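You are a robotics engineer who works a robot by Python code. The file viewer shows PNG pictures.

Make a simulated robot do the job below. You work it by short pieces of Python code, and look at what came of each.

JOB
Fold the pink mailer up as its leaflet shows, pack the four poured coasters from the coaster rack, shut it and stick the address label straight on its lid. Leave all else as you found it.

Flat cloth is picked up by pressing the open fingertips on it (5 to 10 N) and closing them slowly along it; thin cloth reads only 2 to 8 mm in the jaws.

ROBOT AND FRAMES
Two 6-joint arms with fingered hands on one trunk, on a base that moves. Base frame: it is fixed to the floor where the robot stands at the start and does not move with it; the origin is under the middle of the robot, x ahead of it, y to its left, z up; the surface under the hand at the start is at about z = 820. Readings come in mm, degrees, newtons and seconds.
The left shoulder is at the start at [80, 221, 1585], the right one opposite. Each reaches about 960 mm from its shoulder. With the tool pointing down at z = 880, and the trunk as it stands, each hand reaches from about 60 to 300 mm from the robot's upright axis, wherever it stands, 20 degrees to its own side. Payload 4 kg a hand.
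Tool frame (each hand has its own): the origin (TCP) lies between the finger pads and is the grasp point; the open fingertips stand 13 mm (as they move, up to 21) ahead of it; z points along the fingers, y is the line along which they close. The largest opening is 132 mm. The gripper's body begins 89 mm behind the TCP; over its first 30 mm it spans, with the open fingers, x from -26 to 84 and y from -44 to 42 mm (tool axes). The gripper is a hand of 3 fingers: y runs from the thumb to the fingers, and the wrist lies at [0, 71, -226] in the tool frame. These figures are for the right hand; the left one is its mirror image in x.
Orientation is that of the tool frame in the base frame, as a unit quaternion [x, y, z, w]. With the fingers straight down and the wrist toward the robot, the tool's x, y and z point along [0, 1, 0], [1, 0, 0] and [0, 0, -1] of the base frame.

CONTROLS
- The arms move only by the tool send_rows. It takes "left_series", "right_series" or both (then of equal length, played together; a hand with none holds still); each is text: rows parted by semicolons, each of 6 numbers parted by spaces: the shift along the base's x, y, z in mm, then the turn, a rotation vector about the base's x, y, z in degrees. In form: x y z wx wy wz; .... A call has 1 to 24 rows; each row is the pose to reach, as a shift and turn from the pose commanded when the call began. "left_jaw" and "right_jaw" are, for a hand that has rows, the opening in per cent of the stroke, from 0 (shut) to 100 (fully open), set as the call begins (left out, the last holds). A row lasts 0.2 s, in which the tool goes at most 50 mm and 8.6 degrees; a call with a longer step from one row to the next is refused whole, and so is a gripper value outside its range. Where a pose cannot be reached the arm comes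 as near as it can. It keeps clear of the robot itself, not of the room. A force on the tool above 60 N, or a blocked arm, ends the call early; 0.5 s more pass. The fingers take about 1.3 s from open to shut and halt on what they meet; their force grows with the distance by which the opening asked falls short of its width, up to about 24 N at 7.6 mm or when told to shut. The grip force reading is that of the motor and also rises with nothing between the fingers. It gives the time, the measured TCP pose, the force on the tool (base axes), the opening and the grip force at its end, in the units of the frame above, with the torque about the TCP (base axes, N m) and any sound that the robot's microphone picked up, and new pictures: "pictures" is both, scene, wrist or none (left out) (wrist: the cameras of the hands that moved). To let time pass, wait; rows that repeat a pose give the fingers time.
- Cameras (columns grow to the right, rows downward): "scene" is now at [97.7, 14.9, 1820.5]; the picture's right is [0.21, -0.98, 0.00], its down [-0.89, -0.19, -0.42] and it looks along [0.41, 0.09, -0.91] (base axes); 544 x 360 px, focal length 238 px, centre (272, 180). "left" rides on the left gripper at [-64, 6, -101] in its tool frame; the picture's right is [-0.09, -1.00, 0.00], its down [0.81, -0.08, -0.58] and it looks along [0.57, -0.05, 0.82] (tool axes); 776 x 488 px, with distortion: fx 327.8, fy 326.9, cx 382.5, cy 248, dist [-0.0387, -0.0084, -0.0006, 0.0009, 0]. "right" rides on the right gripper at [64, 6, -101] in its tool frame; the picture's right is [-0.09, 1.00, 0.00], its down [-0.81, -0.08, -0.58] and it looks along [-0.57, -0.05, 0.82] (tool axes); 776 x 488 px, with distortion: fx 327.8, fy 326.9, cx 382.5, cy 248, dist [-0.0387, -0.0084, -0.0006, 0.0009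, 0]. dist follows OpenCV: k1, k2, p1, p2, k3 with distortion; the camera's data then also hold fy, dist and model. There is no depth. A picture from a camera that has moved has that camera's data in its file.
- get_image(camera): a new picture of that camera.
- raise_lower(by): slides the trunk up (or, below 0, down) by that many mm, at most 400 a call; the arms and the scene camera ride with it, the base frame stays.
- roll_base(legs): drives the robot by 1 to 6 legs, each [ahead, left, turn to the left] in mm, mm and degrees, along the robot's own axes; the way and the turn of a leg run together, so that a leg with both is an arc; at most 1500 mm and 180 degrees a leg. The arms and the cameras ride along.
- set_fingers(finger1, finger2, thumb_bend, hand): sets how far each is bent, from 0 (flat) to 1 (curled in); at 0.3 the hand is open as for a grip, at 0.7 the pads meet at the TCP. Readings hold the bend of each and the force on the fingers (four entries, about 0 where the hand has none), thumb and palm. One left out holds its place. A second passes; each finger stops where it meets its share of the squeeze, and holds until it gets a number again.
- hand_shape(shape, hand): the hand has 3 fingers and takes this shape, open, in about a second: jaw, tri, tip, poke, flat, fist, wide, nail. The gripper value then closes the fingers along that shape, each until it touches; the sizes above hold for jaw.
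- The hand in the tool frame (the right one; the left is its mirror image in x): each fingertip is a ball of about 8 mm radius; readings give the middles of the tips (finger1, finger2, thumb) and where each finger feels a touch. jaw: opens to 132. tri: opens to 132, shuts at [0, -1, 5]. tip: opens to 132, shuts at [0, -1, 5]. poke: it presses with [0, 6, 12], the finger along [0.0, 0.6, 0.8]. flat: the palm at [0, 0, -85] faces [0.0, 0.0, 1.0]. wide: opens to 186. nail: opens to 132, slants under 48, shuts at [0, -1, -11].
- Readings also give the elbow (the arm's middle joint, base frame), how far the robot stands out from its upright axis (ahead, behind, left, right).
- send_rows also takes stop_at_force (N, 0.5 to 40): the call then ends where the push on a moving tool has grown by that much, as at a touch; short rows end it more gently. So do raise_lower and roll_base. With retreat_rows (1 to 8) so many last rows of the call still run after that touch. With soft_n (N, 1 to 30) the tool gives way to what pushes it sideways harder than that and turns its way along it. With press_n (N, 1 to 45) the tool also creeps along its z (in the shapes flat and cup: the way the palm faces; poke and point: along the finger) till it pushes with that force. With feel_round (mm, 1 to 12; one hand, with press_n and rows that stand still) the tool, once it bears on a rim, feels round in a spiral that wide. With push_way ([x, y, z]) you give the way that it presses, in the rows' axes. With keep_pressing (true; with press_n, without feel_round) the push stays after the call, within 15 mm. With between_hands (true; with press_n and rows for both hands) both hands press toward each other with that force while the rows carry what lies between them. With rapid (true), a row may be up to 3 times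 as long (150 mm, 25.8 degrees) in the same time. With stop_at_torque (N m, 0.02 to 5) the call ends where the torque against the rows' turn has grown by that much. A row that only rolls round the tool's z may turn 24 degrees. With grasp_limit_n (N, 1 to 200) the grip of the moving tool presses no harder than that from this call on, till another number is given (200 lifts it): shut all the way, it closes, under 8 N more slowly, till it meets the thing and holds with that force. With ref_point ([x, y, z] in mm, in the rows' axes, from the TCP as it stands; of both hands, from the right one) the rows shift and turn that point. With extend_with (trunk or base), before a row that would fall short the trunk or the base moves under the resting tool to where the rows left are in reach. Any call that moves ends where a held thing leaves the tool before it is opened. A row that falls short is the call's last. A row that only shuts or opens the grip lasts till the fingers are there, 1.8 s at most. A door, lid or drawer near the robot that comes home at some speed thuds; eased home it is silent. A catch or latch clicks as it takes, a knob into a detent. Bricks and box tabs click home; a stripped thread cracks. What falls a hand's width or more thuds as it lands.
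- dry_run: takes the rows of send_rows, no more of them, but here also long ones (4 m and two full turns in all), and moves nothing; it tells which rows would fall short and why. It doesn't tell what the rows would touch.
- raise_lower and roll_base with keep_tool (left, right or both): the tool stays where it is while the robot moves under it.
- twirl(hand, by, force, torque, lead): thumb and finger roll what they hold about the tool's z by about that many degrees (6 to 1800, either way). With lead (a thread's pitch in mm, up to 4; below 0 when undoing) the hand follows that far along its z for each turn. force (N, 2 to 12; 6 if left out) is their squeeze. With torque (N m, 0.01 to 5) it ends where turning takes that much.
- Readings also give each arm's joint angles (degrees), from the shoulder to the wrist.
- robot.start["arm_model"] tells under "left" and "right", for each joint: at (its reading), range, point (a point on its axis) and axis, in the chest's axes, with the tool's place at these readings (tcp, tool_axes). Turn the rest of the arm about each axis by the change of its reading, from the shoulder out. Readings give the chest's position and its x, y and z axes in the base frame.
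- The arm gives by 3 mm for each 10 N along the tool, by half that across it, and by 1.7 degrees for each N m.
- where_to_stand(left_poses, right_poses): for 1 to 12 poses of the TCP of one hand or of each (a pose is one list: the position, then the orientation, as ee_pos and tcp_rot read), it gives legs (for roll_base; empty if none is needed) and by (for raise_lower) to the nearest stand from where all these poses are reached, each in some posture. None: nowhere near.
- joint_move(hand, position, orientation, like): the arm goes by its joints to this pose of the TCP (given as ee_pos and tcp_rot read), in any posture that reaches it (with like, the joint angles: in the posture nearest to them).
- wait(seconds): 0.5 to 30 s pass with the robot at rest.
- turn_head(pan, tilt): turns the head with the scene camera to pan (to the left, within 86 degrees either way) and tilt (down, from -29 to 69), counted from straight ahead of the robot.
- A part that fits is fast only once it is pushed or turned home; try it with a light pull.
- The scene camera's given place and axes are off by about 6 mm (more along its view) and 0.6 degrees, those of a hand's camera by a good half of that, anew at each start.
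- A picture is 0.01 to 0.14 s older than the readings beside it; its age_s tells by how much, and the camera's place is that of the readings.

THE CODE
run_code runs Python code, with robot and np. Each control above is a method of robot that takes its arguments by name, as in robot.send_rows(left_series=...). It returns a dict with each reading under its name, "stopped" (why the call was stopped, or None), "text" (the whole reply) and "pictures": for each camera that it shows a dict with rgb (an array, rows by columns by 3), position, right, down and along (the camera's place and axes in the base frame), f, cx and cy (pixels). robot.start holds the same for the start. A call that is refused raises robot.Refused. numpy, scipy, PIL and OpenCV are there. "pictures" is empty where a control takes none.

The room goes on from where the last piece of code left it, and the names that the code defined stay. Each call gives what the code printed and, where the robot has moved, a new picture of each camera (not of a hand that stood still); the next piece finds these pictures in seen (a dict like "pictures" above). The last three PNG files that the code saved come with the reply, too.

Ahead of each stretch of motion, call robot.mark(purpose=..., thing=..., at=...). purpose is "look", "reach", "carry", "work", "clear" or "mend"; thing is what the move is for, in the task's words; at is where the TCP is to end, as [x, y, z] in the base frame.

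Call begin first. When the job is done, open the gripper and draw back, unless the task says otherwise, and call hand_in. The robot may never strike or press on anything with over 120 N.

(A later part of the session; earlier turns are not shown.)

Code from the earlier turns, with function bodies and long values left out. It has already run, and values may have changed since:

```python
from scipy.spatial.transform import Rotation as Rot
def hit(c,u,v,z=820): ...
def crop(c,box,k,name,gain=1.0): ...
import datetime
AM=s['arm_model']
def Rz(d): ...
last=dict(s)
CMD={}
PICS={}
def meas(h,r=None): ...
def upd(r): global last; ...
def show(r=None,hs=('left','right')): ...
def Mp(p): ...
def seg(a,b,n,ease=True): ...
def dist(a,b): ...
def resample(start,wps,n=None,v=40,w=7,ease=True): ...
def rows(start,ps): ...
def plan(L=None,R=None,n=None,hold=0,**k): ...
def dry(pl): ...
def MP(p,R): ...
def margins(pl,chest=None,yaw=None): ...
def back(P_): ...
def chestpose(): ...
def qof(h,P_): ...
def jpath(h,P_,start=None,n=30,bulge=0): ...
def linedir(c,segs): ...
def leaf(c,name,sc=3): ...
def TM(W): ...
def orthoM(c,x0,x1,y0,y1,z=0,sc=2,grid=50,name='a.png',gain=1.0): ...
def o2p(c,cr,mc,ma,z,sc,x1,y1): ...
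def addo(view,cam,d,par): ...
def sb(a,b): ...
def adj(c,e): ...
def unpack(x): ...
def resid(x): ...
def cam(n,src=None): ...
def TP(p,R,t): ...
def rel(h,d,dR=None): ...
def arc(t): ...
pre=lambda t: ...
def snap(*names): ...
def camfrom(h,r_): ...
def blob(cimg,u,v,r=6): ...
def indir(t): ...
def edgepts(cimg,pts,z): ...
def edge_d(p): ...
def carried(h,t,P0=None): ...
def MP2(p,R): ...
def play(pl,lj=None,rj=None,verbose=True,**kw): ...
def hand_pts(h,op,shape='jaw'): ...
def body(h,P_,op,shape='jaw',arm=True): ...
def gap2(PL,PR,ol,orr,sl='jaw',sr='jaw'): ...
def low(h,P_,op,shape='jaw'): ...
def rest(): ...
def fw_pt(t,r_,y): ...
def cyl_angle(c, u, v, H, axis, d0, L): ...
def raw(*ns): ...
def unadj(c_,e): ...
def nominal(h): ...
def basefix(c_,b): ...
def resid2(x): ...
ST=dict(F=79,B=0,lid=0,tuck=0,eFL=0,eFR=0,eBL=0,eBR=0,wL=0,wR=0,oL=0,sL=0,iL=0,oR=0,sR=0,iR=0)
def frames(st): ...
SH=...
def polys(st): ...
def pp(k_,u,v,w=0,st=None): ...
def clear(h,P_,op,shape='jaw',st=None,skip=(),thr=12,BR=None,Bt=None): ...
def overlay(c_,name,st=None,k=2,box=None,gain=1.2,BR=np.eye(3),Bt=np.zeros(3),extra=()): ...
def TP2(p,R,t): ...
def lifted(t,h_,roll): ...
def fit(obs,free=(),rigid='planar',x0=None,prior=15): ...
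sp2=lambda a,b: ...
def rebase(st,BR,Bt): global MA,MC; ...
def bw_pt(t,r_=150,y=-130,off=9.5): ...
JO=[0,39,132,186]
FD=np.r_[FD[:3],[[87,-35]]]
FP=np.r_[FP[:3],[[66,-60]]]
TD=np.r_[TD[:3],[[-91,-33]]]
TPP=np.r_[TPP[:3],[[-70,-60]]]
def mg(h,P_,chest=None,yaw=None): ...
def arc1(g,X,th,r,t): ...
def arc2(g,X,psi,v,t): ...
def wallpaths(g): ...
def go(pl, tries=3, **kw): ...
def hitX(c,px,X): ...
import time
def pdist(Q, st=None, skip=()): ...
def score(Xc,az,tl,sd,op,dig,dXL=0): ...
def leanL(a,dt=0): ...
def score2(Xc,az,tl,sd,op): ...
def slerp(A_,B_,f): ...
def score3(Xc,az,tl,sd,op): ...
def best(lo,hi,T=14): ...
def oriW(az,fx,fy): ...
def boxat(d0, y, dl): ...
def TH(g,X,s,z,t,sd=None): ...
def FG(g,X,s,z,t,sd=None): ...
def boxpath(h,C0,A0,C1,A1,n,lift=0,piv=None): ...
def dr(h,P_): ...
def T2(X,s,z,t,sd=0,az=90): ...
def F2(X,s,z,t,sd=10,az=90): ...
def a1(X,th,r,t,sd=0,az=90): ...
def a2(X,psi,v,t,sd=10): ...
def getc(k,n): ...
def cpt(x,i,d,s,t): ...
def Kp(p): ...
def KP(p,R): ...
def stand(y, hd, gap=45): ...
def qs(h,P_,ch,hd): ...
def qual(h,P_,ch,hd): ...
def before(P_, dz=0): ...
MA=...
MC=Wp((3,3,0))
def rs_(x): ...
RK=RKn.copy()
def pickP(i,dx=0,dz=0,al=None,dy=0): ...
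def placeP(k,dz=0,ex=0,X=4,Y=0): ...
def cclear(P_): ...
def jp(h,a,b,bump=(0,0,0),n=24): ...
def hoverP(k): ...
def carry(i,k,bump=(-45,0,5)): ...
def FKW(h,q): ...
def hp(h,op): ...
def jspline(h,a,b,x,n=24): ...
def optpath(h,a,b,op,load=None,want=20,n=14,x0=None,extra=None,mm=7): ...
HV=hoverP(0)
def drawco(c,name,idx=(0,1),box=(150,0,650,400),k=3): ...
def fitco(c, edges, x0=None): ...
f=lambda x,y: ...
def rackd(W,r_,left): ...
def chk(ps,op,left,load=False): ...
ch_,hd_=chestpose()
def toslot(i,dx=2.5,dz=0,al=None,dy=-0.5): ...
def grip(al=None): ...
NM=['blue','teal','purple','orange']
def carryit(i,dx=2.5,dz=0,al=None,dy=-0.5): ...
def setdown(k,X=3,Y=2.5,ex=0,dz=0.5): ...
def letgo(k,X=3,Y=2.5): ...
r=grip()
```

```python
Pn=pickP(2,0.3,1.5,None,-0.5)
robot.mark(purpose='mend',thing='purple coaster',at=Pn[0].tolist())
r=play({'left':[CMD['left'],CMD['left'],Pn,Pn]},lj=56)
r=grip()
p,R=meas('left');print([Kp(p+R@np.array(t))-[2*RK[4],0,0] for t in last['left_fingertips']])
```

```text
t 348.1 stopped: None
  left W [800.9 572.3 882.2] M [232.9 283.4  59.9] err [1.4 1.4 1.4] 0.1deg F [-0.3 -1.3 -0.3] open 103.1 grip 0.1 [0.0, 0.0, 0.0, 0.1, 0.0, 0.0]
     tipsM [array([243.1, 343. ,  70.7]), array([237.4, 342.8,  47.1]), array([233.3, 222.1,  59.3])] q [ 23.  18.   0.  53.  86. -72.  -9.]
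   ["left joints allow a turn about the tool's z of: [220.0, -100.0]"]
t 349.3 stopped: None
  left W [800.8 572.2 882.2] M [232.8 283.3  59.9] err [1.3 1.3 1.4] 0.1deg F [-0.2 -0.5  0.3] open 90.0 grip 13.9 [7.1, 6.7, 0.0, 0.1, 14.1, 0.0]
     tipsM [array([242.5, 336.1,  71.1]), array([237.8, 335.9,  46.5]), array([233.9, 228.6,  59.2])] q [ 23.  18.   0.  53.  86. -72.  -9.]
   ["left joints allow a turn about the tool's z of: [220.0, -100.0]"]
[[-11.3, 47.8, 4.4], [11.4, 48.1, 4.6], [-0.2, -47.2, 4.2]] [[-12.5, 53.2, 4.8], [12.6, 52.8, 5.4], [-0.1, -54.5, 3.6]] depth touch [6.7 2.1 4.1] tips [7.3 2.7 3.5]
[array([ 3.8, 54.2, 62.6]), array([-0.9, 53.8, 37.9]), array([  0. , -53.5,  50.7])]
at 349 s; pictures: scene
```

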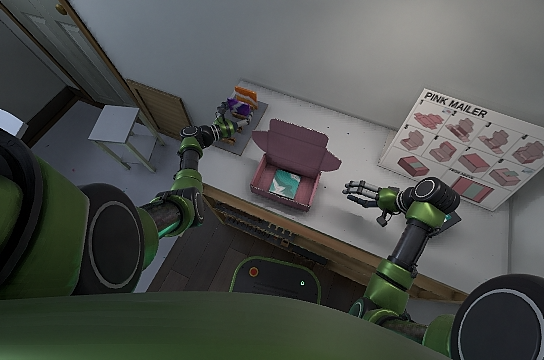

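```python
c=PICS['after1'];print([Mp(hit(c,*px,z=MC[2]+18.5)) for px in [(263,10),(292,150),(370,162.5),(447,165),(495,36)]])
r=carryit(2,dx=0.3,dz=1.5)
```

```text
[array([-40.3, -41.1,  18.5]), array([ 40.2, -42.8,  18.5]), array([45.7,  4.6, 18.5]), array([41.5, 52.1, 18.5]), array([-39.7,  50.9,  18.5])]
t 356.7 stopped: None
  left W [524.3 335.  922. ] M [-8.6 10.4 99.7] err [2.  2.2 0.8] 0.2deg F [-0.8 -0.2 -0.7] open 89.8 grip 14.1 [7.2, 6.7, 0.0, 0.1, 14.1, 0.1]
     tipsM [array([-17.1, -42.8,  89.4]), array([  4.9, -42.4, 101.5]), array([-6.7, 64.9, 96.4])] q [ -43.   -8.    0.  116.  -51. -106.  -59.]
   ["left joints allow a turn about the tool's z of: [110.0, -20.0]"]
[[-11.2, 46.5, 4.5], [11.7, 47.1, 5.8], [0.3, -48.4, 4.4]] [[-12.5, 53.2, 4.8], [12.6, 52.8, 5.4], [-0.1, -54.5, 3.6]]
at 357 s; pictures: scene, left, a.png
```

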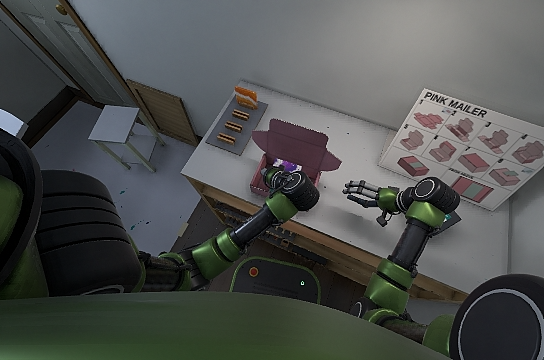

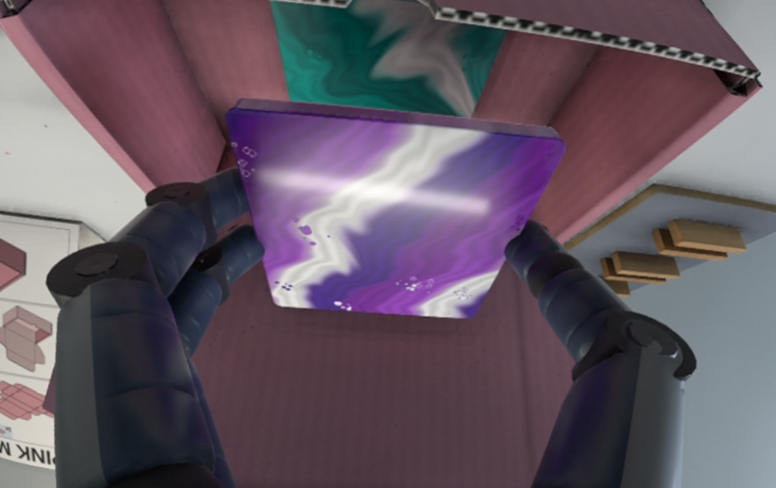

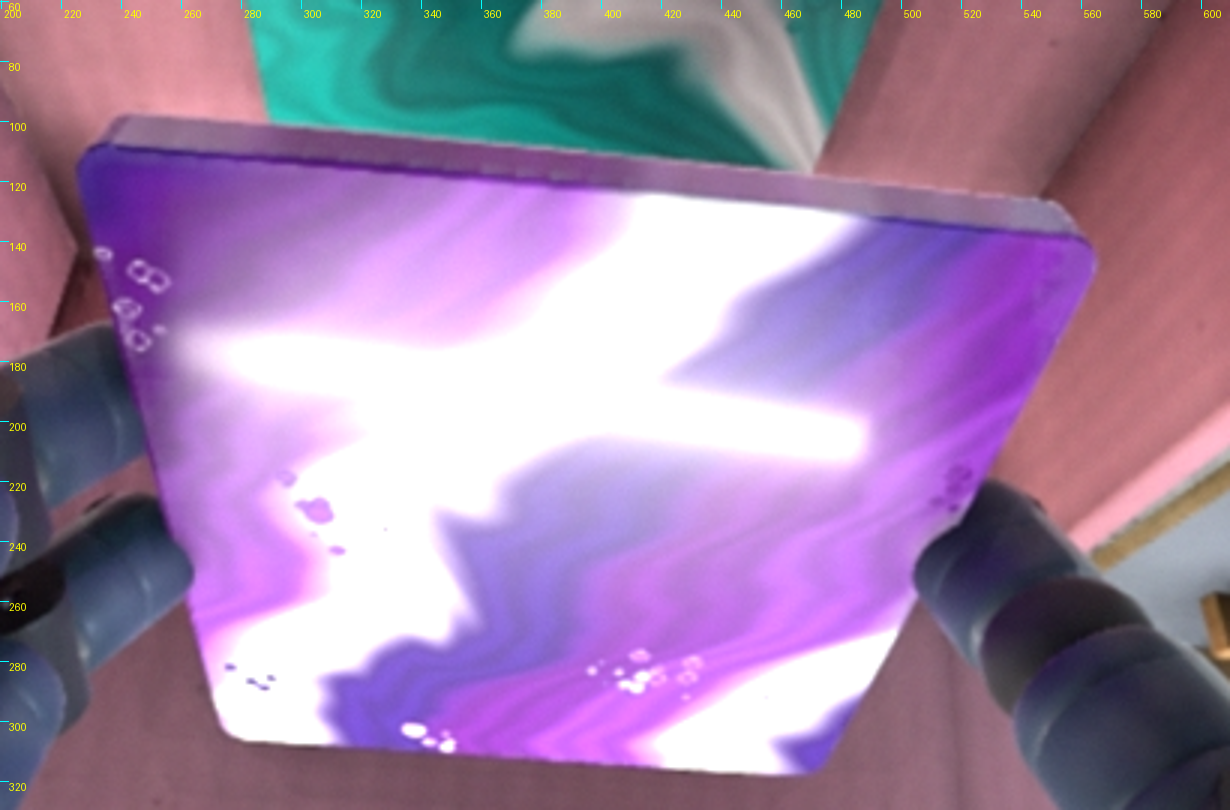

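```python
r=setdown(2,X=0.5,dz=-1)
```

```text
[(17, 'F'), (16, 'F'), (16, 'F'), (17, 'F'), (18, 'F'), (20, 'F'), (20, 'B'), (19, 'B')] [9, 8, 7, 7, 6, 5, 5, 5]
t 360.5 stopped: None
  left W [531.  328.9 848.1] M [-1.1  5.3 25.8] err [-0.3  2.9 -0.6] 0.3deg F [-0.3 -0.3  0.2] open 89.8 grip 14.0 [7.3, 6.7, 0.0, 0.0, 14.1, 0.0]
     tipsM [array([-12.4, -47.9,  18.4]), array([ 12.3, -47.5,  23. ]), array([-0.4, 59.8, 22.4])] q [ -38.    1.    0.   99.  -42. -108.  -67.]
   ["left joints allow a turn about the tool's z of: [100.0, -10.0]"]
at 360 s; pictures: scene, left
```

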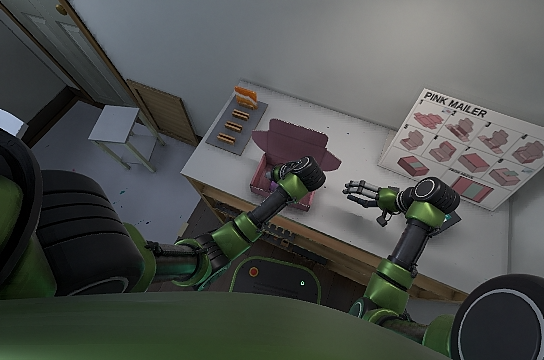

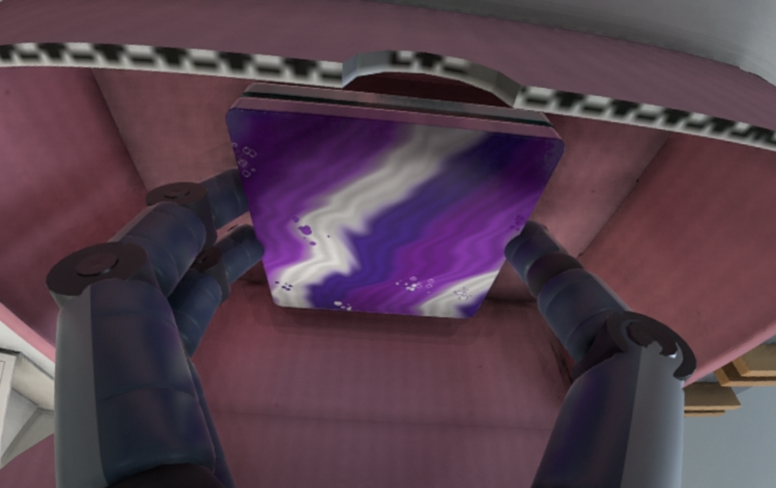

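```python
f3=lambda x,y:np.array([200+x/3-.5,60+y/3-.5])
c=cam('left')
fitco(c,[(f3(130,143),'near'),(f3(1050,231),'near'),(f3(130,115),'near_b'),(f3(1040,200),'near_b'),(f3(260,741),'far'),(f3(800,774),'far'),(f3(85,205),'fing'),(f3(215,705),'fing'),(f3(1083,290),'thumb'),(f3(832,755),'thumb')],x0=np.array([0,0,4.5,0,-12,0.]))
r=letgo(2,X=0.5)
if not r['stopped']:
    r=toslot(3,dx=-1,dz=2,al=14)
    crop(cam('left',r['pictures']),(200,60,610,330),3,'c.png',1.5)
```

```text
[  2.7  -0.4   3.9  -0.3 -11.5  -0.2] [ 1.6  1.  -1.9 -1.2  0.5  0.6  0.1  0.6 -0.2 -0.5  0.4  0.2 -0.1 -0.1 -0.1]
t 363.7 stopped: None
  left W [521.8 333.  920. ] M [-10.8   8.1  97.7] err [-0.5  0.2 -1.2] 0.2deg F [ 0.2 -0.1 -0.1] open 111.1 grip 0.0 [0.1, 0.1, 0.0, 0.0, 0.0, 0.0]
     tipsM [array([-19.4, -56.5,  87. ]), array([  2.2, -55. ,  99.3]), array([-9.6, 72.6, 94.6])] q [ -44.   -8.    0.  116.  -51. -106.  -59.]
   ["left joints allow a turn about the tool's z of: [110.0, -20.0]"]
t 371.5 stopped: None
  left W [864.3 560.7 880.1] M [297.3 280.6  57.8] err [ 1.9  1.4 -1.3] 0.1deg F [-0.9 -0.  -0.4] open 111.3 grip 0.0 [0.0, 0.0, 0.0, 0.1, 0.0, 0.0]
     tipsM [array([308. , 344.8,  68.8]), array([302.1, 343.5,  44.6]), array([297.8, 216. ,  57.7])] q [ 19.  32.   0.  31.  89. -68. -16.]
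   ["left joints allow a turn about the tool's z of: [220.0, -10.0]"]
[array([ 3.6, 65.8, 60.2]), array([-2.4, 64.3, 36.1]), array([ -0.9, -63.3,  49.2])]
at 371 s; pictures: scene, left, b.png, a.png, c.png
```

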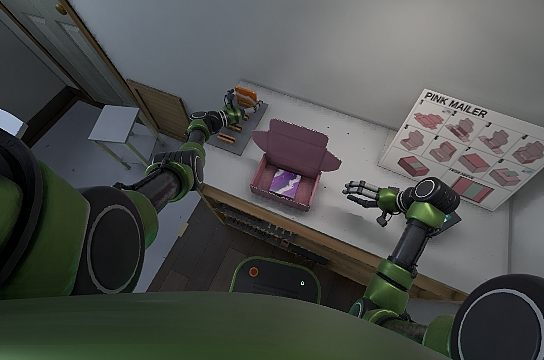

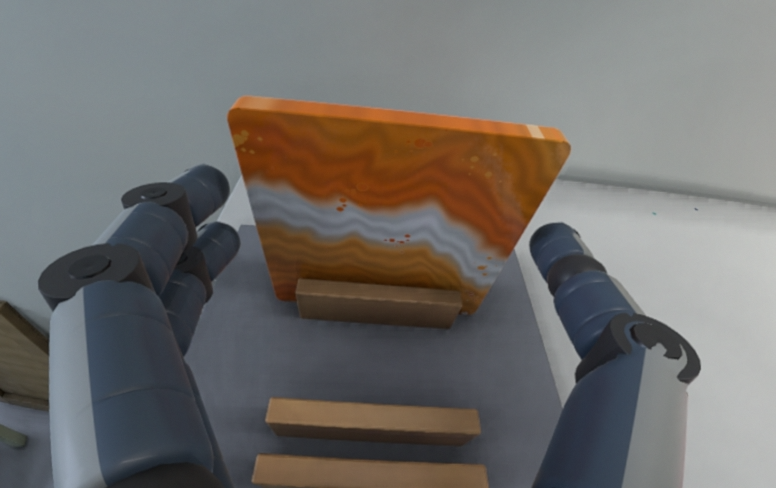

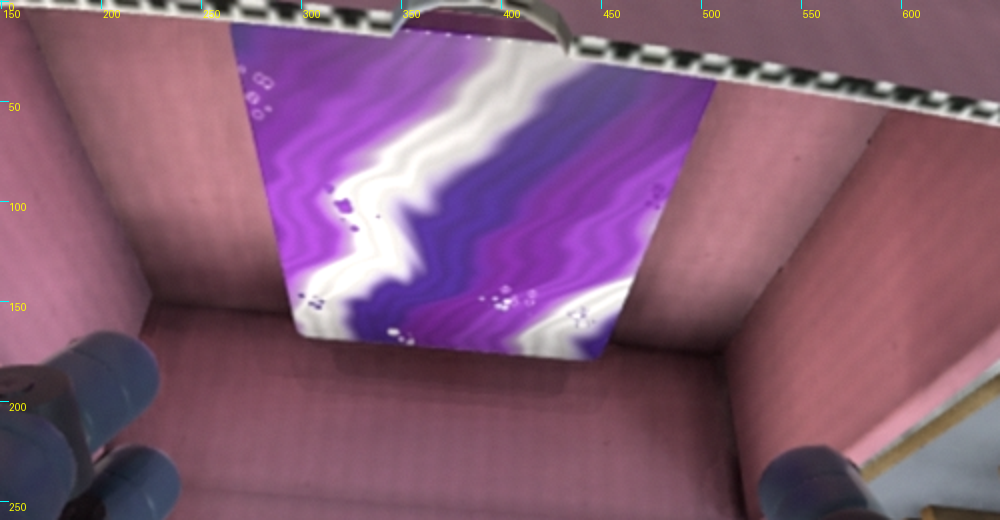

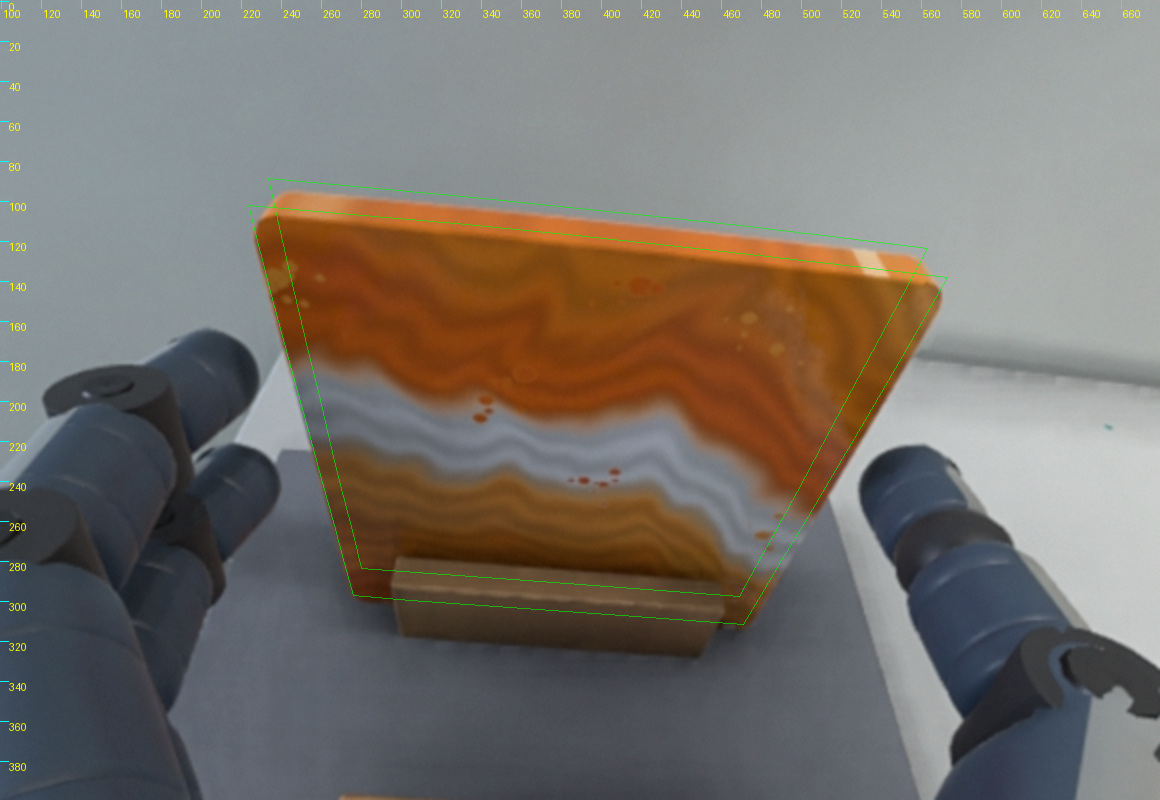

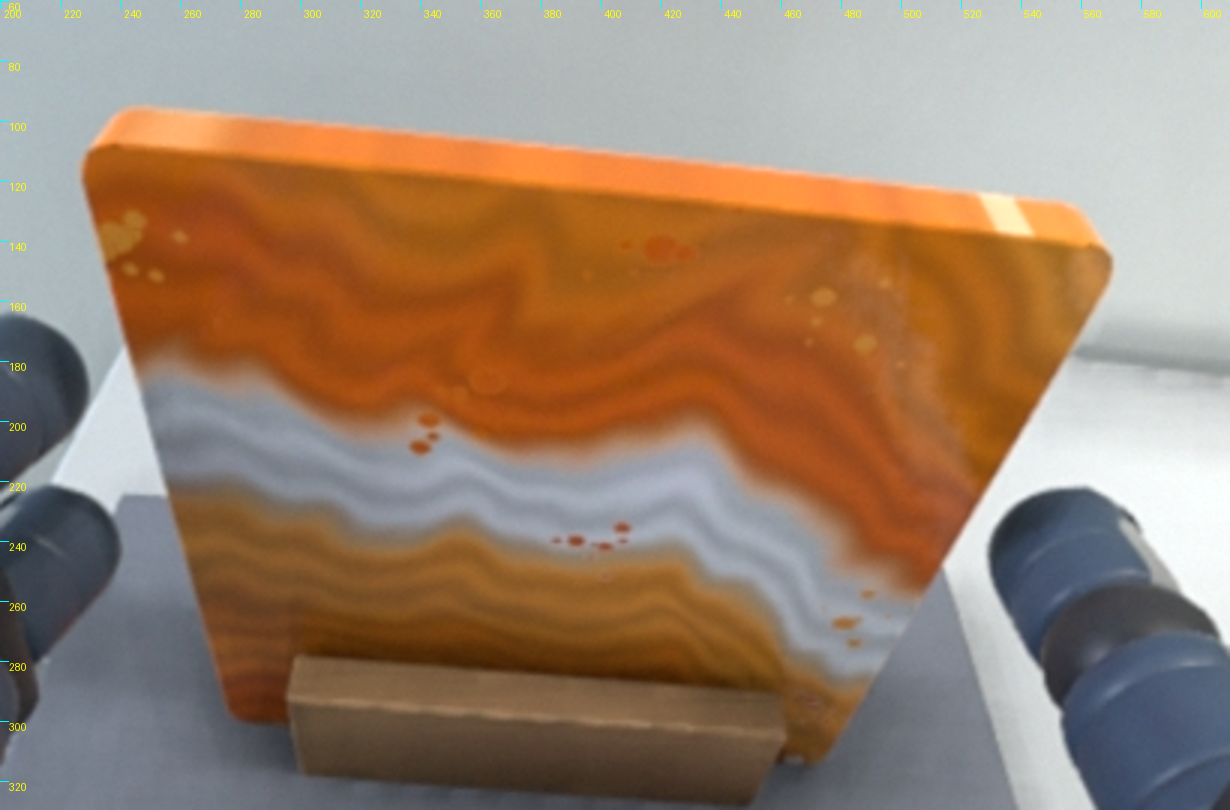

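```python
c=cam('left',r['pictures'])
t_,Q_=fitco(c,[(f3(140,144),'near'),(f3(1060,240),'near'),(f3(150,107),'near_b'),(f3(1050,201),'near_b'),(f3(260,722),'far'),(f3(795,763),'far'),(f3(88,205),'fing'),(f3(222,680),'fing'),(f3(1100,292),'thumb'),(f3(840,738),'thumb')],x0=np.array([0,0,4.5,0,-14,0.]))
tp=np.array([[-12,53,5],[12,53,5],[0,-54,3.8]])
print('orange',(tp-t_)@Q_[:,2])
Qp=Rot.from_rotvec(np.radians([-.3,-11.5,-.2])).as_matrix();print('purple',(tp-[2.7,-.4,3.9])@Qp[:,2])
```

```text
[  1.8  -1.4   3.8   0.8 -14.   -0.2] [ 0.8  0.3 -0.7 -0.7  0.   0.6  0.1  0.2  0.1 -0.6  0.3  0.  -0.1 -0.1  0.1]
orange [ 3.7 -2.1  1.1]
purple [ 4.3 -0.5  0.1]
at 371 s; pictures: none, as the robot has not moved
```

```python
Pn=pickP(3,0,3,12,-1)
robot.mark(purpose='reach',thing='orange coaster',at=Pn[0].tolist())
r=play({'left':[Pn,Pn]},lj=56)
r=grip()
p,R=meas('left');print([Kp(p+R@np.array(t))-[3*RK[4],0,0] for t in last['left_fingertips']])
```

```text
t 372.5 stopped: None
  left W [864.1 560.2 880.4] M [297.2 280.   58.1] err [ 0.8  1.6 -1.9] 0.2deg F [0.3 0.6 0.3] open 102.2 grip 0.1 [0.0, 0.1, 0.1, 0.0, 0.0, 0.0]
     tipsM [array([307.1, 339.5,  68.9]), array([302.8, 339.9,  46.1]), array([299. , 219.7,  57.6])] q [ 19.  34.   0.  27.  92. -68. -20.]
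   ["left joints allow a turn about the tool's z of: [220.0, -10.0]"]
t 373.7 stopped: None
  left W [864.4 560.2 880.6] M [297.5 280.1  58.3] err [ 1.1  1.6 -1.7] 0.2deg F [ 1.  -0.2 -0.4] open 90.1 grip 14.2 [6.6, 6.8, 0.1, 0.1, 13.6, 0.1]
     tipsM [array([307. , 333.9,  69. ]), array([302.6, 334.4,  45.6]), array([298.5, 227.1,  56.9])] q [ 19.  34.   0.  27.  92. -68. -20.]
   ["left joints allow a turn about the tool's z of: [220.0, -10.0]"]
[[-12.3, 47.8, 5.1], [11.8, 48.6, 4.9], [0.3, -47.4, 4.3]] [[-11.9, 54.2, 4.7], [11.9, 54.5, 5.3], [0.6, -52.9, 3.6]] depth touch [7.5 2.3 4.1] tips [7.1 2.7 3.4]
[array([ 3. , 54.9, 60.4]), array([-1.4, 55.2, 37. ]), array([ -0.7, -52.2,  48.4])]
at 374 s; pictures: scene, left
```

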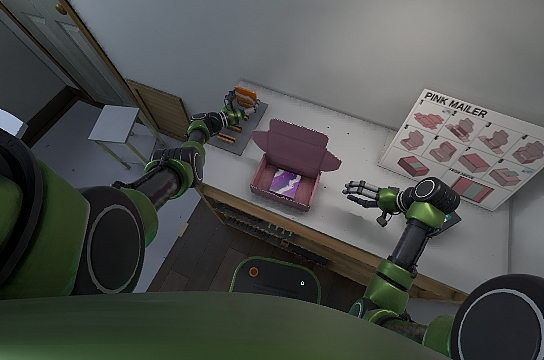

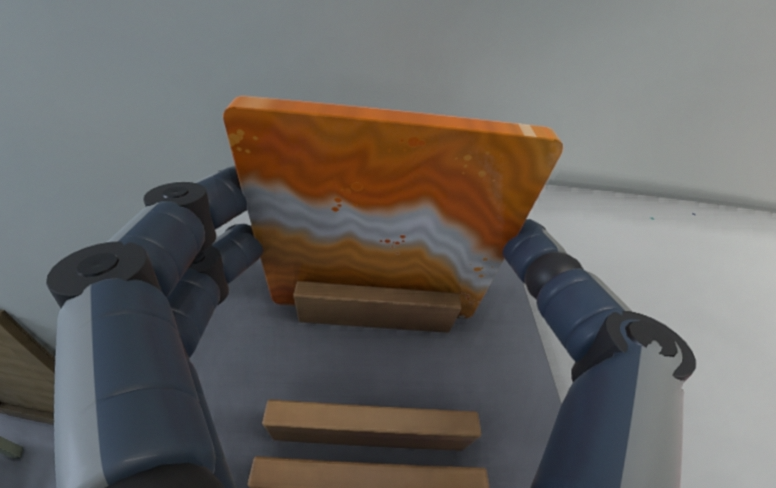

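```python
r=carryit(3,dx=0,dz=3,al=12,dy=-1)
c=PICS['after2'];print([Mp(hit(c,*px,z=MC[2]+26.5)) for px in [(265,12),(297,162),(375,173),(452,175),(507,42)]])
print([mg('left',placeP(3,dz,ex,X=0,Y=2)) for dz,ex in((38,9),(21,3),(10,0),(0,0),(10,2),(0,2))])
```

```text
t 380.9 stopped: None
  left W [523.3 334.9 920.8] M [-9.5 10.2 98.5] err [ 1.   2.1 -0.4] 0.1deg F [-0.3 -0.  -0.7] open 89.7 grip 13.9 [7.3, 7.3, 0.0, 0.1, 14.5, 0.1]
     tipsM [array([-17.6, -44. ,  88.5]), array([  3.3, -44.3,  99.9]), array([-7.1, 63.1, 95.7])] q [ -43.   -8.    0.  116.  -51. -106.  -59.]
   ["left joints allow a turn about the tool's z of: [110.0, -20.0]"]
[[-12.1, 48.0, 5.4], [11.7, 47.4, 5.5], [0.0, -47.2, 4.4]] [[-11.9, 54.2, 4.7], [11.9, 54.5, 5.3], [0.6, -52.9, 3.6]]
[array([-45.8, -40.5,  26.5]), array([ 37.9, -41.1,  26.5]), array([41.9,  4.9, 26.5]), array([37.2, 50.6, 26.5]), array([-44.4,  49.6,  26.5])]
[6, 5, 4, 6, 6, 7]
at 381 s; pictures: scene, left, a.png
```

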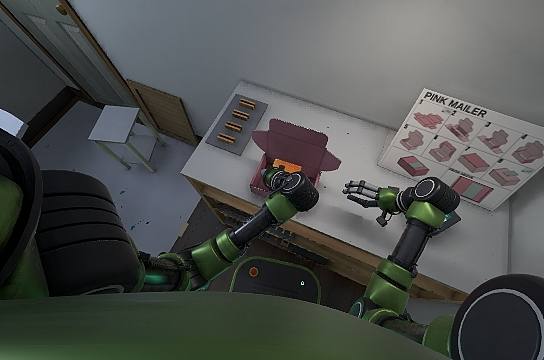

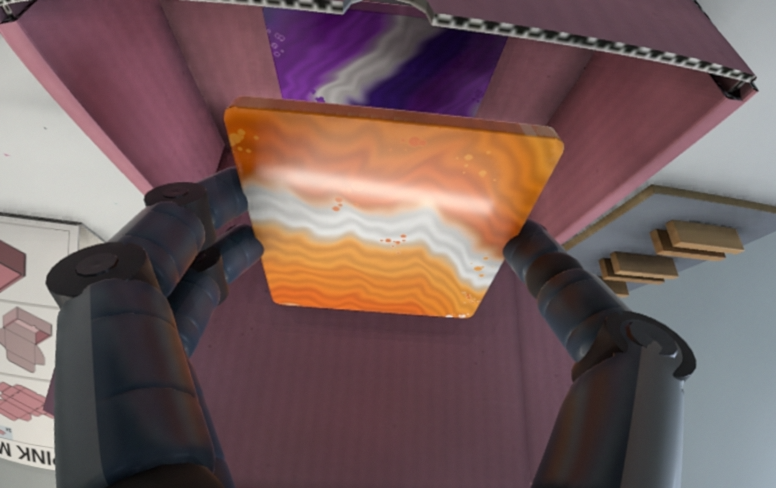

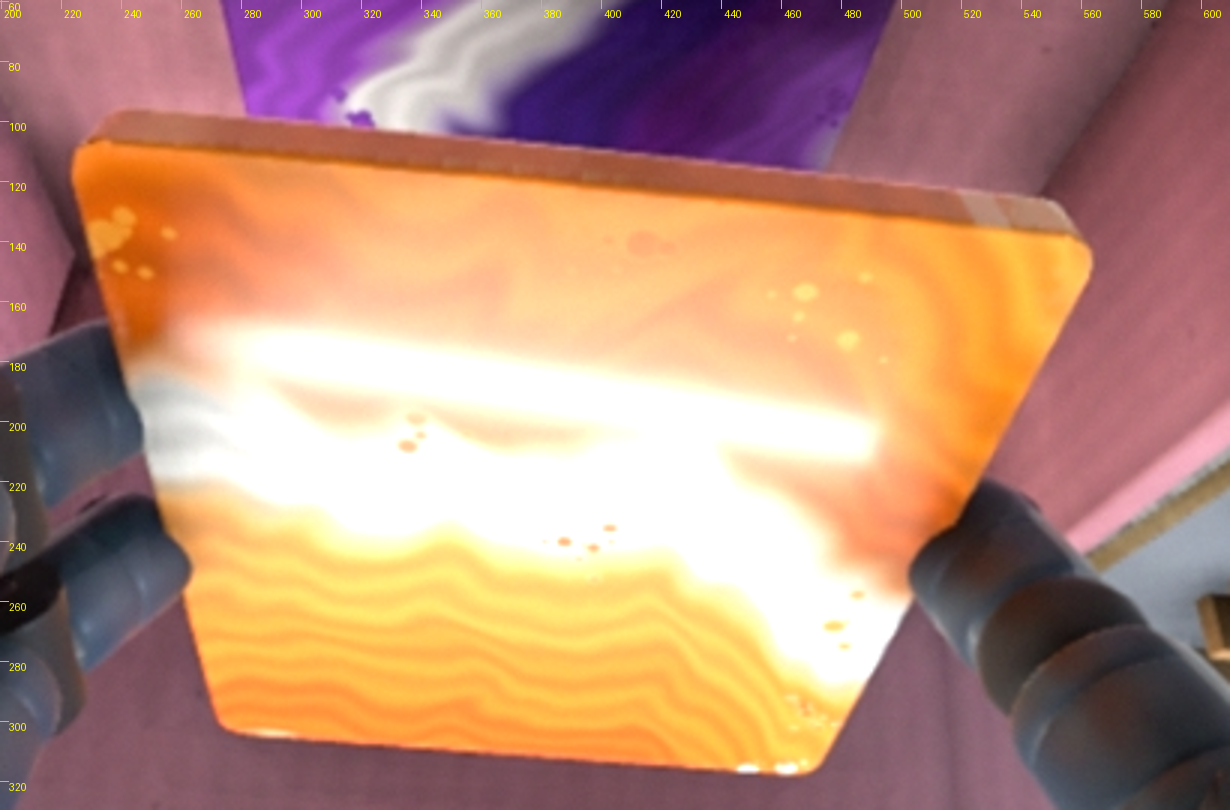

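```python
X_,Y_=1,2.5
pl=plan(L=[placeP(3,38,10,X=X_-5,Y=Y_+2),placeP(3,18,4,X=X_-1,Y=Y_),placeP(3,3,0.5,X=X_,Y=Y_)],n=8)
print([cclear(p) for p in pl['left']],[mg('left',p) for p in pl['left']])
r=play(pl,verbose=False)
if not r['stopped']: r=play(plan(L=[placeP(3,-6,0,X=X_,Y=Y_)],n=3,ease=False),stop_at_force=4)
print(r['stopped'])
```

```text
[(18, 'F'), (17, 'F'), (17, 'F'), (18, 'F'), (19, 'F'), (20, 'B'), (19, 'B'), (18, 'B')] [9, 8, 8, 7, 6, 6, 6, 6]
t 384.3 stopped: None
  left W [533.7 327.3 852.8] M [ 1.8  4.1 30.5] err [1.9 1.3 1.1] 0.3deg F [ 0.2 -0.1  2.1] open 89.1 grip 13.8 [7.1, 7.1, 0.0, 0.0, 15.2, 0.0]
     tipsM [array([ -8.8, -48.8,  23.3]), array([ 14.3, -48.6,  28.5]), array([ 3.4, 57. , 27.1])] q [ -38.    1.    0.  100.  -42. -108.  -67.]
   ["left joints allow a turn about the tool's z of: [100.0, -10.0]"]
None
at 384 s; pictures: scene, left
```

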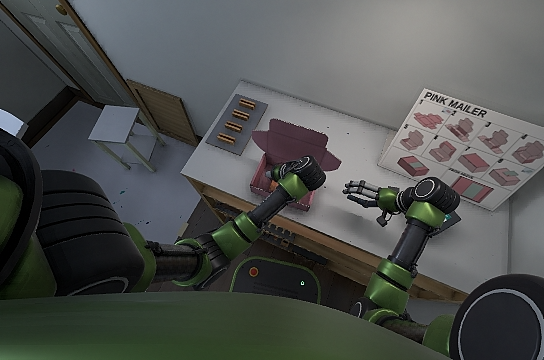

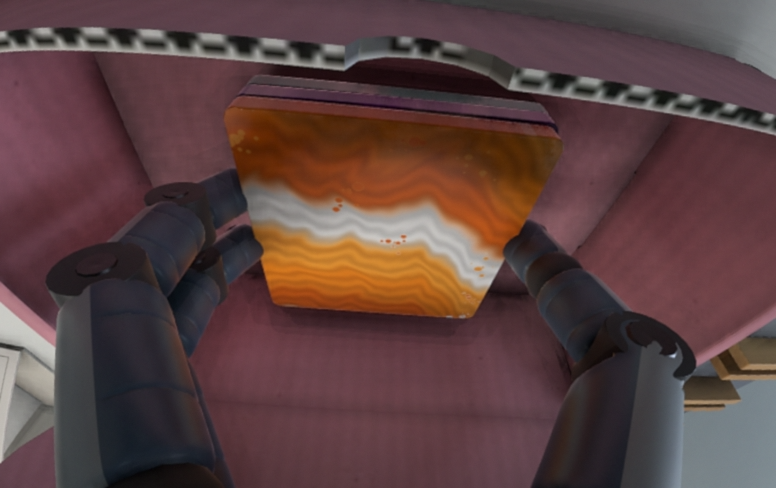

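```python
t0=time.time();[qual('right',CMD['right'],ch_,hd_) for _ in range(20)];print((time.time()-t0)/20, ch_,hd_, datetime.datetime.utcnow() if hasattr(datetime,'datetime') else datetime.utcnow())
def wingP(h,psi,th,beta=32,u=88,v=40,st=None,back=0,off=0):
    k='wR' if h=='right' else 'wL'
    o,a,d,n=frames({**ST,**(st or {}),k:psi,'lid':90-th+1})[k]
    b=np.radians(beta);z=-(np.cos(b)*a+np.sin(b)*d);y=-n;R=np.c_[np.cross(y,z),y,z]
    return MP(o+a*u+d*v-z*(4.5+back)+y*off,R)
for dzc in (0,80,160):
  for beta in (25,35,45):
    print(dzc,beta,{h:[int(qual(h,wingP(h,ps,th,beta),ch_+[0,0,dzc],hd_)) for ps,th in((0,96),(25,96),(50,96),(75,96),(100,96),(100,80),(100,65),(100,55),(100,45))] for h in('left','right')})
```

```text
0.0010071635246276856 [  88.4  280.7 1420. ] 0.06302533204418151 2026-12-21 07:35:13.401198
0 25 {'left': [-39, -32, -17, 0, 17, 16, 18, 20, 18], 'right': [-32, -18, 0, 17, 20, 16, 19, 12, 4]}
0 35 {'left': [-38, -29, -13, 6, 19, 16, 21, 23, 22], 'right': [-29, -13, 6, 18, 18, 17, 18, -4, 21]}
0 45 {'left': [-36, -26, -9, 13, 17, 18, 26, 27, 26], 'right': [-27, -9, 13, 16, 17, 20, -2, 13, 31]}
80 25 {'left': [-27, -23, -10, 8, 20, 22, 22, 20, 18], 'right': [-23, -10, 7, 23, 28, 27, 26, -4, 31]}
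80 35 {'left': [-26, -21, -6, 14, 22, 24, 24, 23, 22], 'right': [-21, -7, 14, 27, 28, 30, -1, 22, 41]}
80 45 {'left': [-24, -19, -3, 14, 24, 27, 27, 26, 24], 'right': [-20, -3, 17, 27, 29, 24, 12, 35, 34]}
160 25 {'left': [-11, -11, -1, 17, 20, 22, 21, 20, 18], 'right': [-12, -1, 16, 23, 29, 41, 10, 32, 39]}
160 35 {'left': [-7, -10, 1, 17, 22, 24, 23, 22, 21], 'right': [-11, 1, 19, 27, 37, 36, 19, 45, 32]}
160 45 {'left': [-99, -9, 4, 14, 24, 26, 25, 24, 22], 'right': [-9, 3, 17, 31, 42, 4, 40, 35, 25]}
at 384 s; pictures: none, as the robot has not moved
```

```python
def wingP(h,psi,th,beta=32,eps=0,u=88,v=40,st=None,back=0,off=0):
    k='wR' if h=='right' else 'wL'
    o,a,d,n=frames({**ST,**(st or {}),k:psi,'lid':90-th+1})[k]
    b=np.radians(beta);z=-(np.cos(b)*a+np.sin(b)*d);y=-n;x=np.cross(y,z);e=np.radians(eps)
    z,y=np.cos(e)*z+np.sin(e)*y,np.cos(e)*y-np.sin(e)*z
    R=np.c_[x,y,z]
    return MP(o+a*u+d*v-z*(4.5+back)+y*off,R)
for dxb in (0,-80,-150):
 for dzc in (100,160):
  for beta in (30,45,60):
    print(dxb,dzc,beta,{h:[int(qual(h,wingP(h,0 if h=='left' else 10,96,beta,e),ch_+[dxb,0,dzc],hd_)) for e in (0,10,20,30)] for h in('left','right')})
print(qs('left',wingP('left',0,96,45,20),ch_+[0,0,160],hd_),qs('right',wingP('right',10,96,45,20),ch_+[0,0,160],hd_))
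```

```text
0 100 30 {'left': [-23, -20, -15, -7], 'right': [-15, -9, 0, 9]}
0 100 45 {'left': [-20, -19, -14, -7], 'right': [-12, -5, 4, 14]}
0 100 60 {'left': [-99, -16, -13, -7], 'right': [-10, -2, 6, 13]}
0 160 30 {'left': [-10, -10, -5, 1], 'right': [-8, -1, 6, 17]}
0 160 45 {'left': [-99, -7, -5, 0], 'right': [-6, 1, 10, 17]}
0 160 60 {'left': [-99, -99, -2, 0], 'right': [-4, 2, 12, 14]}
-80 100 30 {'left': [-99, -8, -7, -2], 'right': [-10, -5, 1, 10]}
-80 100 45 {'left': [-99, -99, -5, -1], 'right': [-7, -1, 6, 16]}
-80 100 60 {'left': [-99, -99, -99, 0], 'right': [-5, 1, 9, 19]}
-80 160 30 {'left': [-99, -99, 4, 7], 'right': [-1, 2, 9, 18]}
-80 160 45 {'left': [-99, -99, -99, 8], 'right': [0, 5, 13, 19]}
-80 160 60 {'left': [-99, -99, -99, -99], 'right': [5, 7, 15, 19]}
-150 100 30 {'left': [-99, -99, -99, 6], 'right': [0, 0, 5, 13]}
-150 100 45 {'left': [-99, -99, -99, 11], 'right': [2, 3, 10, 18]}
-150 100 60 {'left': [-99, -99, -99, -99], 'right': [-99, 6, 13, 19]}
-150 160 30 {'left': [-99, -99, -99, 17], 'right': [-99, 11, 14, 19]}
-150 160 45 {'left': [-99, -99, -99, -99], 'right': [-99, 14, 18, 19]}
-150 160 60 {'left': [-99, -99, -99, -99], 'right': [-99, -99, 19, 19]}
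(array([  13.4,   22.1,    0. ,   57.5,   32.9, -120.2,  -21.1]), np.float64(-5.213387710643559)) (array([   6.6,   -0.6,    0. ,   88.2,   48. , -104.4,   10.9]), np.float64(10.593949346038755))
at 384 s; pictures: none, as the robot has not moved
```

```python
np.set_printoptions(linewidth=200,suppress=True,precision=1)
def Bseq(h,beta,e0,e1,th1=48,psi1=101):
    p0=0 if h=='left' else 10
    return [(p0+(psi1-p0)*t,96,beta,e0+(e1-e0)*t) for t in np.linspace(0,1,5)]+[(psi1,th,beta,e1) for th in np.linspace(96,th1,5)[1:]]
for d,beta,e0,e1 in (([0,0,160],30,38,0),([0,0,160],30,38,-20),([0,0,160],40,38,-20),([-40,50,160],30,35,-15)):
    print(d,beta,e0,e1)
    for h in ('left','right'):
        Q=[qs(h,wingP(h,*a),ch_+d,hd_) for a in Bseq(h,beta,e0,e1)]
        print(' ',h,[int(qual(h,wingP(h,*a),ch_+d,hd_)) for a in Bseq(h,beta,e0,e1)],'q5',[int(q[4]) for q,m in Q],'q6',[int(q[5]) for q,m in Q],'q7',[int(q[6]) for q,m in Q])
print(np.array(AM['left']['range']),JO,FD,FP,TD,TPP)
```

```text
[0, 0, 160] 30 38 0
  left [8, 10, 16, 19, 21, 23, 24, 23, 21] q5 [27, 30, 35, 38, 38, 45, 61, 88, 115] q6 [-106, -104, -98, -86, -69, -56, -43, -38, -45] q7 [-12, 14, 40, 62, 83, 69, 45, 11, -23]
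  right [22, 25, 27, 30, 33, 41, 19, 27, 40] q5 [29, 29, 29, 26, 16, 5, -25, -92, -123] q6 [-88, -83, -76, -65, -52, -35, -19, -20, -36] q7 [25, 50, 73, 95, 120, 125, 152, -144, -117]
[0, 0, 160] 30 38 -20
  left [8, 5, 7, 16, 16, 10, 5, 1, 1] q5 [27, 32, 41, 51, 61, 68, 76, 85, 92] q6 [-106, -109, -107, -98, -82, -77, -75, -77, -82] q7 [-12, 14, 37, 55, 65, 48, 27, 5, -17]
  right [22, 22, 23, 24, 29, 39, 40, 30, 2] q5 [29, 33, 40, 47, 54, 63, 88, 133, 161] q6 [-88, -89, -83, -71, -50, -37, -25, -24, -37] q7 [25, 47, 65, 78, 85, 66, 32, -19, -55]
[0, 0, 160] 40 38 -20
  left [7, 7, 11, 16, 13, 8, 3, 1, 5] q5 [35, 40, 47, 55, 64, 73, 82, 91, 98] q6 [-107, -107, -103, -93, -76, -73, -73, -77, -84] q7 [-15, 8, 28, 44, 53, 34, 12, -10, -33]
  right [19, 21, 24, 27, 35, 42, 40, 6, -7] q5 [39, 41, 45, 50, 56, 73, 116, 157, 171] q6 [-84, -81, -74, -61, -41, -27, -20, -29, -47] q7 [17, 38, 55, 67, 74, 48, -2, -50, -72]
[-40, 50, 160] 30 35 -15
  left [10, 9, 14, 19, 19, 20, 20, 19, 18] q5 [28, 33, 41, 49, 55, 62, 75, 91, 106] q6 [-104, -105, -100, -89, -71, -63, -56, -55, -60] q7 [-6, 19, 42, 61, 74, 57, 35, 8, -19]
  right [18, 18, 19, 19, 21, 26, 32, 37, 21] q5 [30, 34, 40, 46, 49, 57, 76, 112, 142] q6 [-95, -94, -88, -76, -57, -44, -32, -29, -38] q7 [17, 40, 59, 74, 86, 69, 41, -2, -40]
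[[-107.  107.]
 [ -66.  124.]
 [   0.    0.]
 [   2.  147.]
 [-164.  164.]
 [-115.  115.]
 [-172.  172.]] [0, 39, 132, 186] [[ 20.   -9. ]
 [ 41.5 -16. ]
 [ 67.  -22. ]
 [ 87.  -35. ]] [[ 35.6 -40.7]
 [ 49.4 -48.4]
 [ 55.  -53.4]
 [ 66.  -60. ]] [[-19.  -10. ]
 [-39.3 -14.7]
 [-73.  -18.6]
 [-91.  -33. ]] [[-42.  -38. ]
 [-55.  -46.8]
 [-60.6 -53.3]
 [-70.  -60. ]]
at 384 s; pictures: none, as the robot has not moved
```

```python
def sdpoly(u,v,cn):
    cn=np.array(cn,float);a=cn;b=np.roll(cn,-1,0);P_=np.c_[u,v][:,None];ab=b-a
    t=np.clip(((P_-a)*ab).sum(2)/(ab*ab).sum(1),0,1);D=np.linalg.norm(P_-a-t[...,None]*ab,axis=2).min(1)
    cr=ab[:,0]*(P_[...,1]-a[:,1])-ab[:,1]*(P_[...,0]-a[:,0]);ins=(cr>=0).all(1)|(cr<=0).all(1)
    return np.where(ins,-D,D)
def pan(Q,fr,k):
    o,a,d,n=fr[k];u=(Q-o)@a;v=(Q-o)@d;w=(Q-o)@n;e=sdpoly(u,v,SH[k]);return u,v,w,e,np.hypot(np.maximum(e,0),w)-1.3
for beta,eL,eR in ((20,-8,-22),(25,-8,-22),(30,-8,-22),(25,-5,-30)):
    print(beta)
    for h,e0,e1 in (('left',38,eL),('right',30,eR)):
        sq=Bseq(h,beta,e0,e1);Q=[qs(h,wingP(h,*a),ch_+[0,0,160],hd_) for a in sq]
        print(' ',h,[int(qual(h,wingP(h,*a),ch_+[0,0,160],hd_)) for a in sq],'q5',[int(q[4]) for q,m in Q],'q6',[int(q[5]) for q,m in Q],'q7',[int(q[6]) for q,m in Q])
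        k='wL' if h=='left' else 'wR'
        for tk in (40,60):
            o=[]
            for a in sq:
                X,r_,tg=hp(h,4);p,R=wingP(h,*a);Qm=(p+X@R.T-MC)@Rz(MA);fr=frames({**ST,k:a[0],'lid':91-a[1],'tuck':tk})
                D={kk:pan(Qm,fr,kk)[4]-r_ for kk in ('tuck','lid','F','sL','sR')};kk=min(D,key=lambda x:D[x].min());o.append((int(D[kk].min()),kk,tg[D[kk].argmin()]))
            print('    ',tk,o[2:])
```

```text
20
  left [8, 5, 7, 16, 18, 17, 14, 9, 6] q5 [18, 23, 31, 40, 46, 52, 61, 75, 91] q6 [-106, -109, -107, -98, -82, -72, -63, -58, -60] q7 [-8, 19, 46, 68, 84, 70, 51, 27, 0]
     40 [(15, 'tuck', 'cam'), (19, 'tuck', 'palm'), (11, 'tuck', 't_prox'), (11, 'tuck', 't_prox'), (11, 'tuck', 't_prox'), (11, 'tuck', 't_prox'), (11, 'tuck', 't_prox')]
     60 [(20, 'tuck', 't_prox'), (4, 'tuck', 't_prox'), (-8, 'tuck', 't_prox'), (-8, 'tuck', 't_prox'), (-8, 'tuck', 't_prox'), (-8, 'tuck', 't_prox'), (-8, 'tuck', 't_prox')]
  right [13, 13, 19, 20, 24, 31, 39, 40, 26] q5 [24, 32, 42, 50, 57, 63, 77, 105, 137] q6 [-101, -101, -95, -81, -60, -48, -36, -30, -34] q7 [29, 52, 71, 84, 91, 75, 51, 13, -26]
     40 [(21, 'lid', 'f_dist'), (20, 'lid', 'f_dist'), (14, 'tuck', 't_prox'), (14, 'tuck', 't_prox'), (14, 'tuck', 't_prox'), (14, 'tuck', 't_prox'), (14, 'tuck', 't_prox')]
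     60 [(15, 'tuck', 't_prox'), (4, 'tuck', 't_prox'), (-4, 'tuck', 't_prox'), (-4, 'tuck', 't_prox'), (-4, 'tuck', 't_prox'), (-4, 'tuck', 't_prox'), (-4, 'tuck', 't_prox')]
25
  left [8, 7, 10, 18, 18, 17, 13, 9, 7] q5 [22, 27, 34, 42, 47, 53, 65, 81, 97] q6 [-106, -107, -104, -94, -78, -68, -59, -56, -60] q7 [-10, 17, 42, 64, 80, 65, 43, 17, -9]
     40 [(17, 'tuck', 'cam'), (21, 'lid', 'f_dist'), (18, 'tuck', 't_prox'), (18, 'tuck', 't_prox'), (18, 'tuck', 't_prox'), (18, 'tuck', 't_prox'), (18, 'sL', 'f_dist')]
     60 [(22, 'lid', 'f_dist'), (10, 'tuck', 't_prox'), (-1, 'tuck', 't_prox'), (-1, 'tuck', 't_prox'), (-1, 'tuck', 't_prox'), (-1, 'tuck', 't_prox'), (-1, 'tuck', 't_prox')]
  right [15, 16, 20, 22, 26, 34, 41, 40, 17] q5 [28, 35, 43, 50, 57, 65, 83, 116, 146] q6 [-99, -98, -91, -77, -56, -43, -32, -28, -36] q7 [26, 49, 66, 79, 87, 69, 41, 0, -39]
     40 [(21, 'lid', 'f_dist'), (20, 'lid', 'f_dist'), (19, 'lid', 'f_dist'), (19, 'lid', 'f_dist'), (19, 'lid', 'f_dist'), (19, 'lid', 'f_dist'), (17, 'sR', 'f_dist')]
     60 [(21, 'tuck', 't_prox'), (9, 'tuck', 't_prox'), (1, 'tuck', 't_prox'), (1, 'tuck', 't_prox'), (1, 'tuck', 't_prox'), (1, 'tuck', 't_prox'), (1, 'tuck', 't_prox')]
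30
  left [8, 8, 13, 18, 18, 17, 13, 10, 8] q5 [27, 31, 37, 44, 48, 56, 70, 87, 103] q6 [-106, -106, -101, -91, -73, -63, -56, -55, -61] q7 [-12, 14, 38, 59, 75, 58, 35, 8, -18]
     40 [(20, 'tuck', 'cam'), (22, 'lid', 'f_dist'), (21, 'lid', 'f_dist'), (21, 'lid', 'f_dist'), (21, 'lid', 'f_dist'), (21, 'lid', 'f_dist'), (17, 'sL', 'f_dist')]
     60 [(22, 'lid', 'f_dist'), (16, 'tuck', 't_prox'), (4, 'tuck', 't_prox'), (4, 'tuck', 't_prox'), (4, 'tuck', 't_prox'), (4, 'tuck', 't_prox'), (4, 'tuck', 't_prox')]
  right [17, 19, 21, 23, 28, 37, 41, 35, 9] q5 [32, 38, 45, 51, 57, 68, 91, 128, 154] q6 [-97, -95, -87, -73, -51, -39, -29, -28, -40] q7 [23, 45, 62, 74, 82, 62, 29, -16, -50]
     40 [(22, 'lid', 'f_dist'), (20, 'lid', 'f_dist'), (19, 'lid', 'f_dist'), (19, 'lid', 'f_dist'), (19, 'lid', 'f_dist'), (19, 'lid', 'f_dist'), (16, 'sR', 'f_dist')]
     60 [(22, 'lid', 'f_dist'), (15, 'tuck', 't_prox'), (6, 'tuck', 't_prox'), (6, 'tuck', 't_prox'), (6, 'tuck', 't_prox'), (6, 'tuck', 't_prox'), (6, 'tuck', 't_prox')]
25
  left [8, 7, 11, 18, 19, 19, 17, 14, 11] q5 [22, 27, 33, 40, 43, 50, 62, 80, 100] q6 [-106, -107, -103, -93, -76, -65, -55, -50, -54] q7 [-10, 17, 43, 65, 83, 68, 47, 19, -9]
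     40 [(15, 'tuck', 'cam'), (20, 'tuck', 'cam'), (17, 'tuck', 't_prox'), (17, 'tuck', 't_prox'), (17, 'tuck', 't_prox'), (17, 'tuck', 't_prox'), (17, 'tuck', 't_prox')]
     60 [(22, 'lid', 'f_dist'), (11, 'tuck', 't_prox'), (-2, 'tuck', 't_prox'), (-2, 'tuck', 't_prox'), (-2, 'tuck', 't_prox'), (-2, 'tuck', 't_prox'), (-2, 'tuck', 't_prox')]
  right [15, 14, 19, 20, 22, 26, 31, 36, 37] q5 [28, 37, 47, 57, 69, 78, 92, 110, 126] q6 [-99, -100, -94, -80, -60, -52, -46, -46, -51] q7 [26, 48, 64, 74, 75, 55, 30, 1, -26]
     40 [(21, 'lid', 'f_dist'), (20, 'lid', 'f_dist'), (18, 'lid', 'f_dist'), (18, 'lid', 'f_dist'), (18, 'lid', 'f_dist'), (18, 'lid', 'f_dist'), (15, 'sR', 'f_dist')]
     60 [(20, 'tuck', 't_prox'), (9, 'tuck', 't_prox'), (2, 'tuck', 't_prox'), (2, 'tuck', 't_prox'), (2, 'tuck', 't_prox'), (2, 'tuck', 't_prox'), (2, 'tuck', 't_prox')]
at 384 s; pictures: none, as the robot has not moved
```

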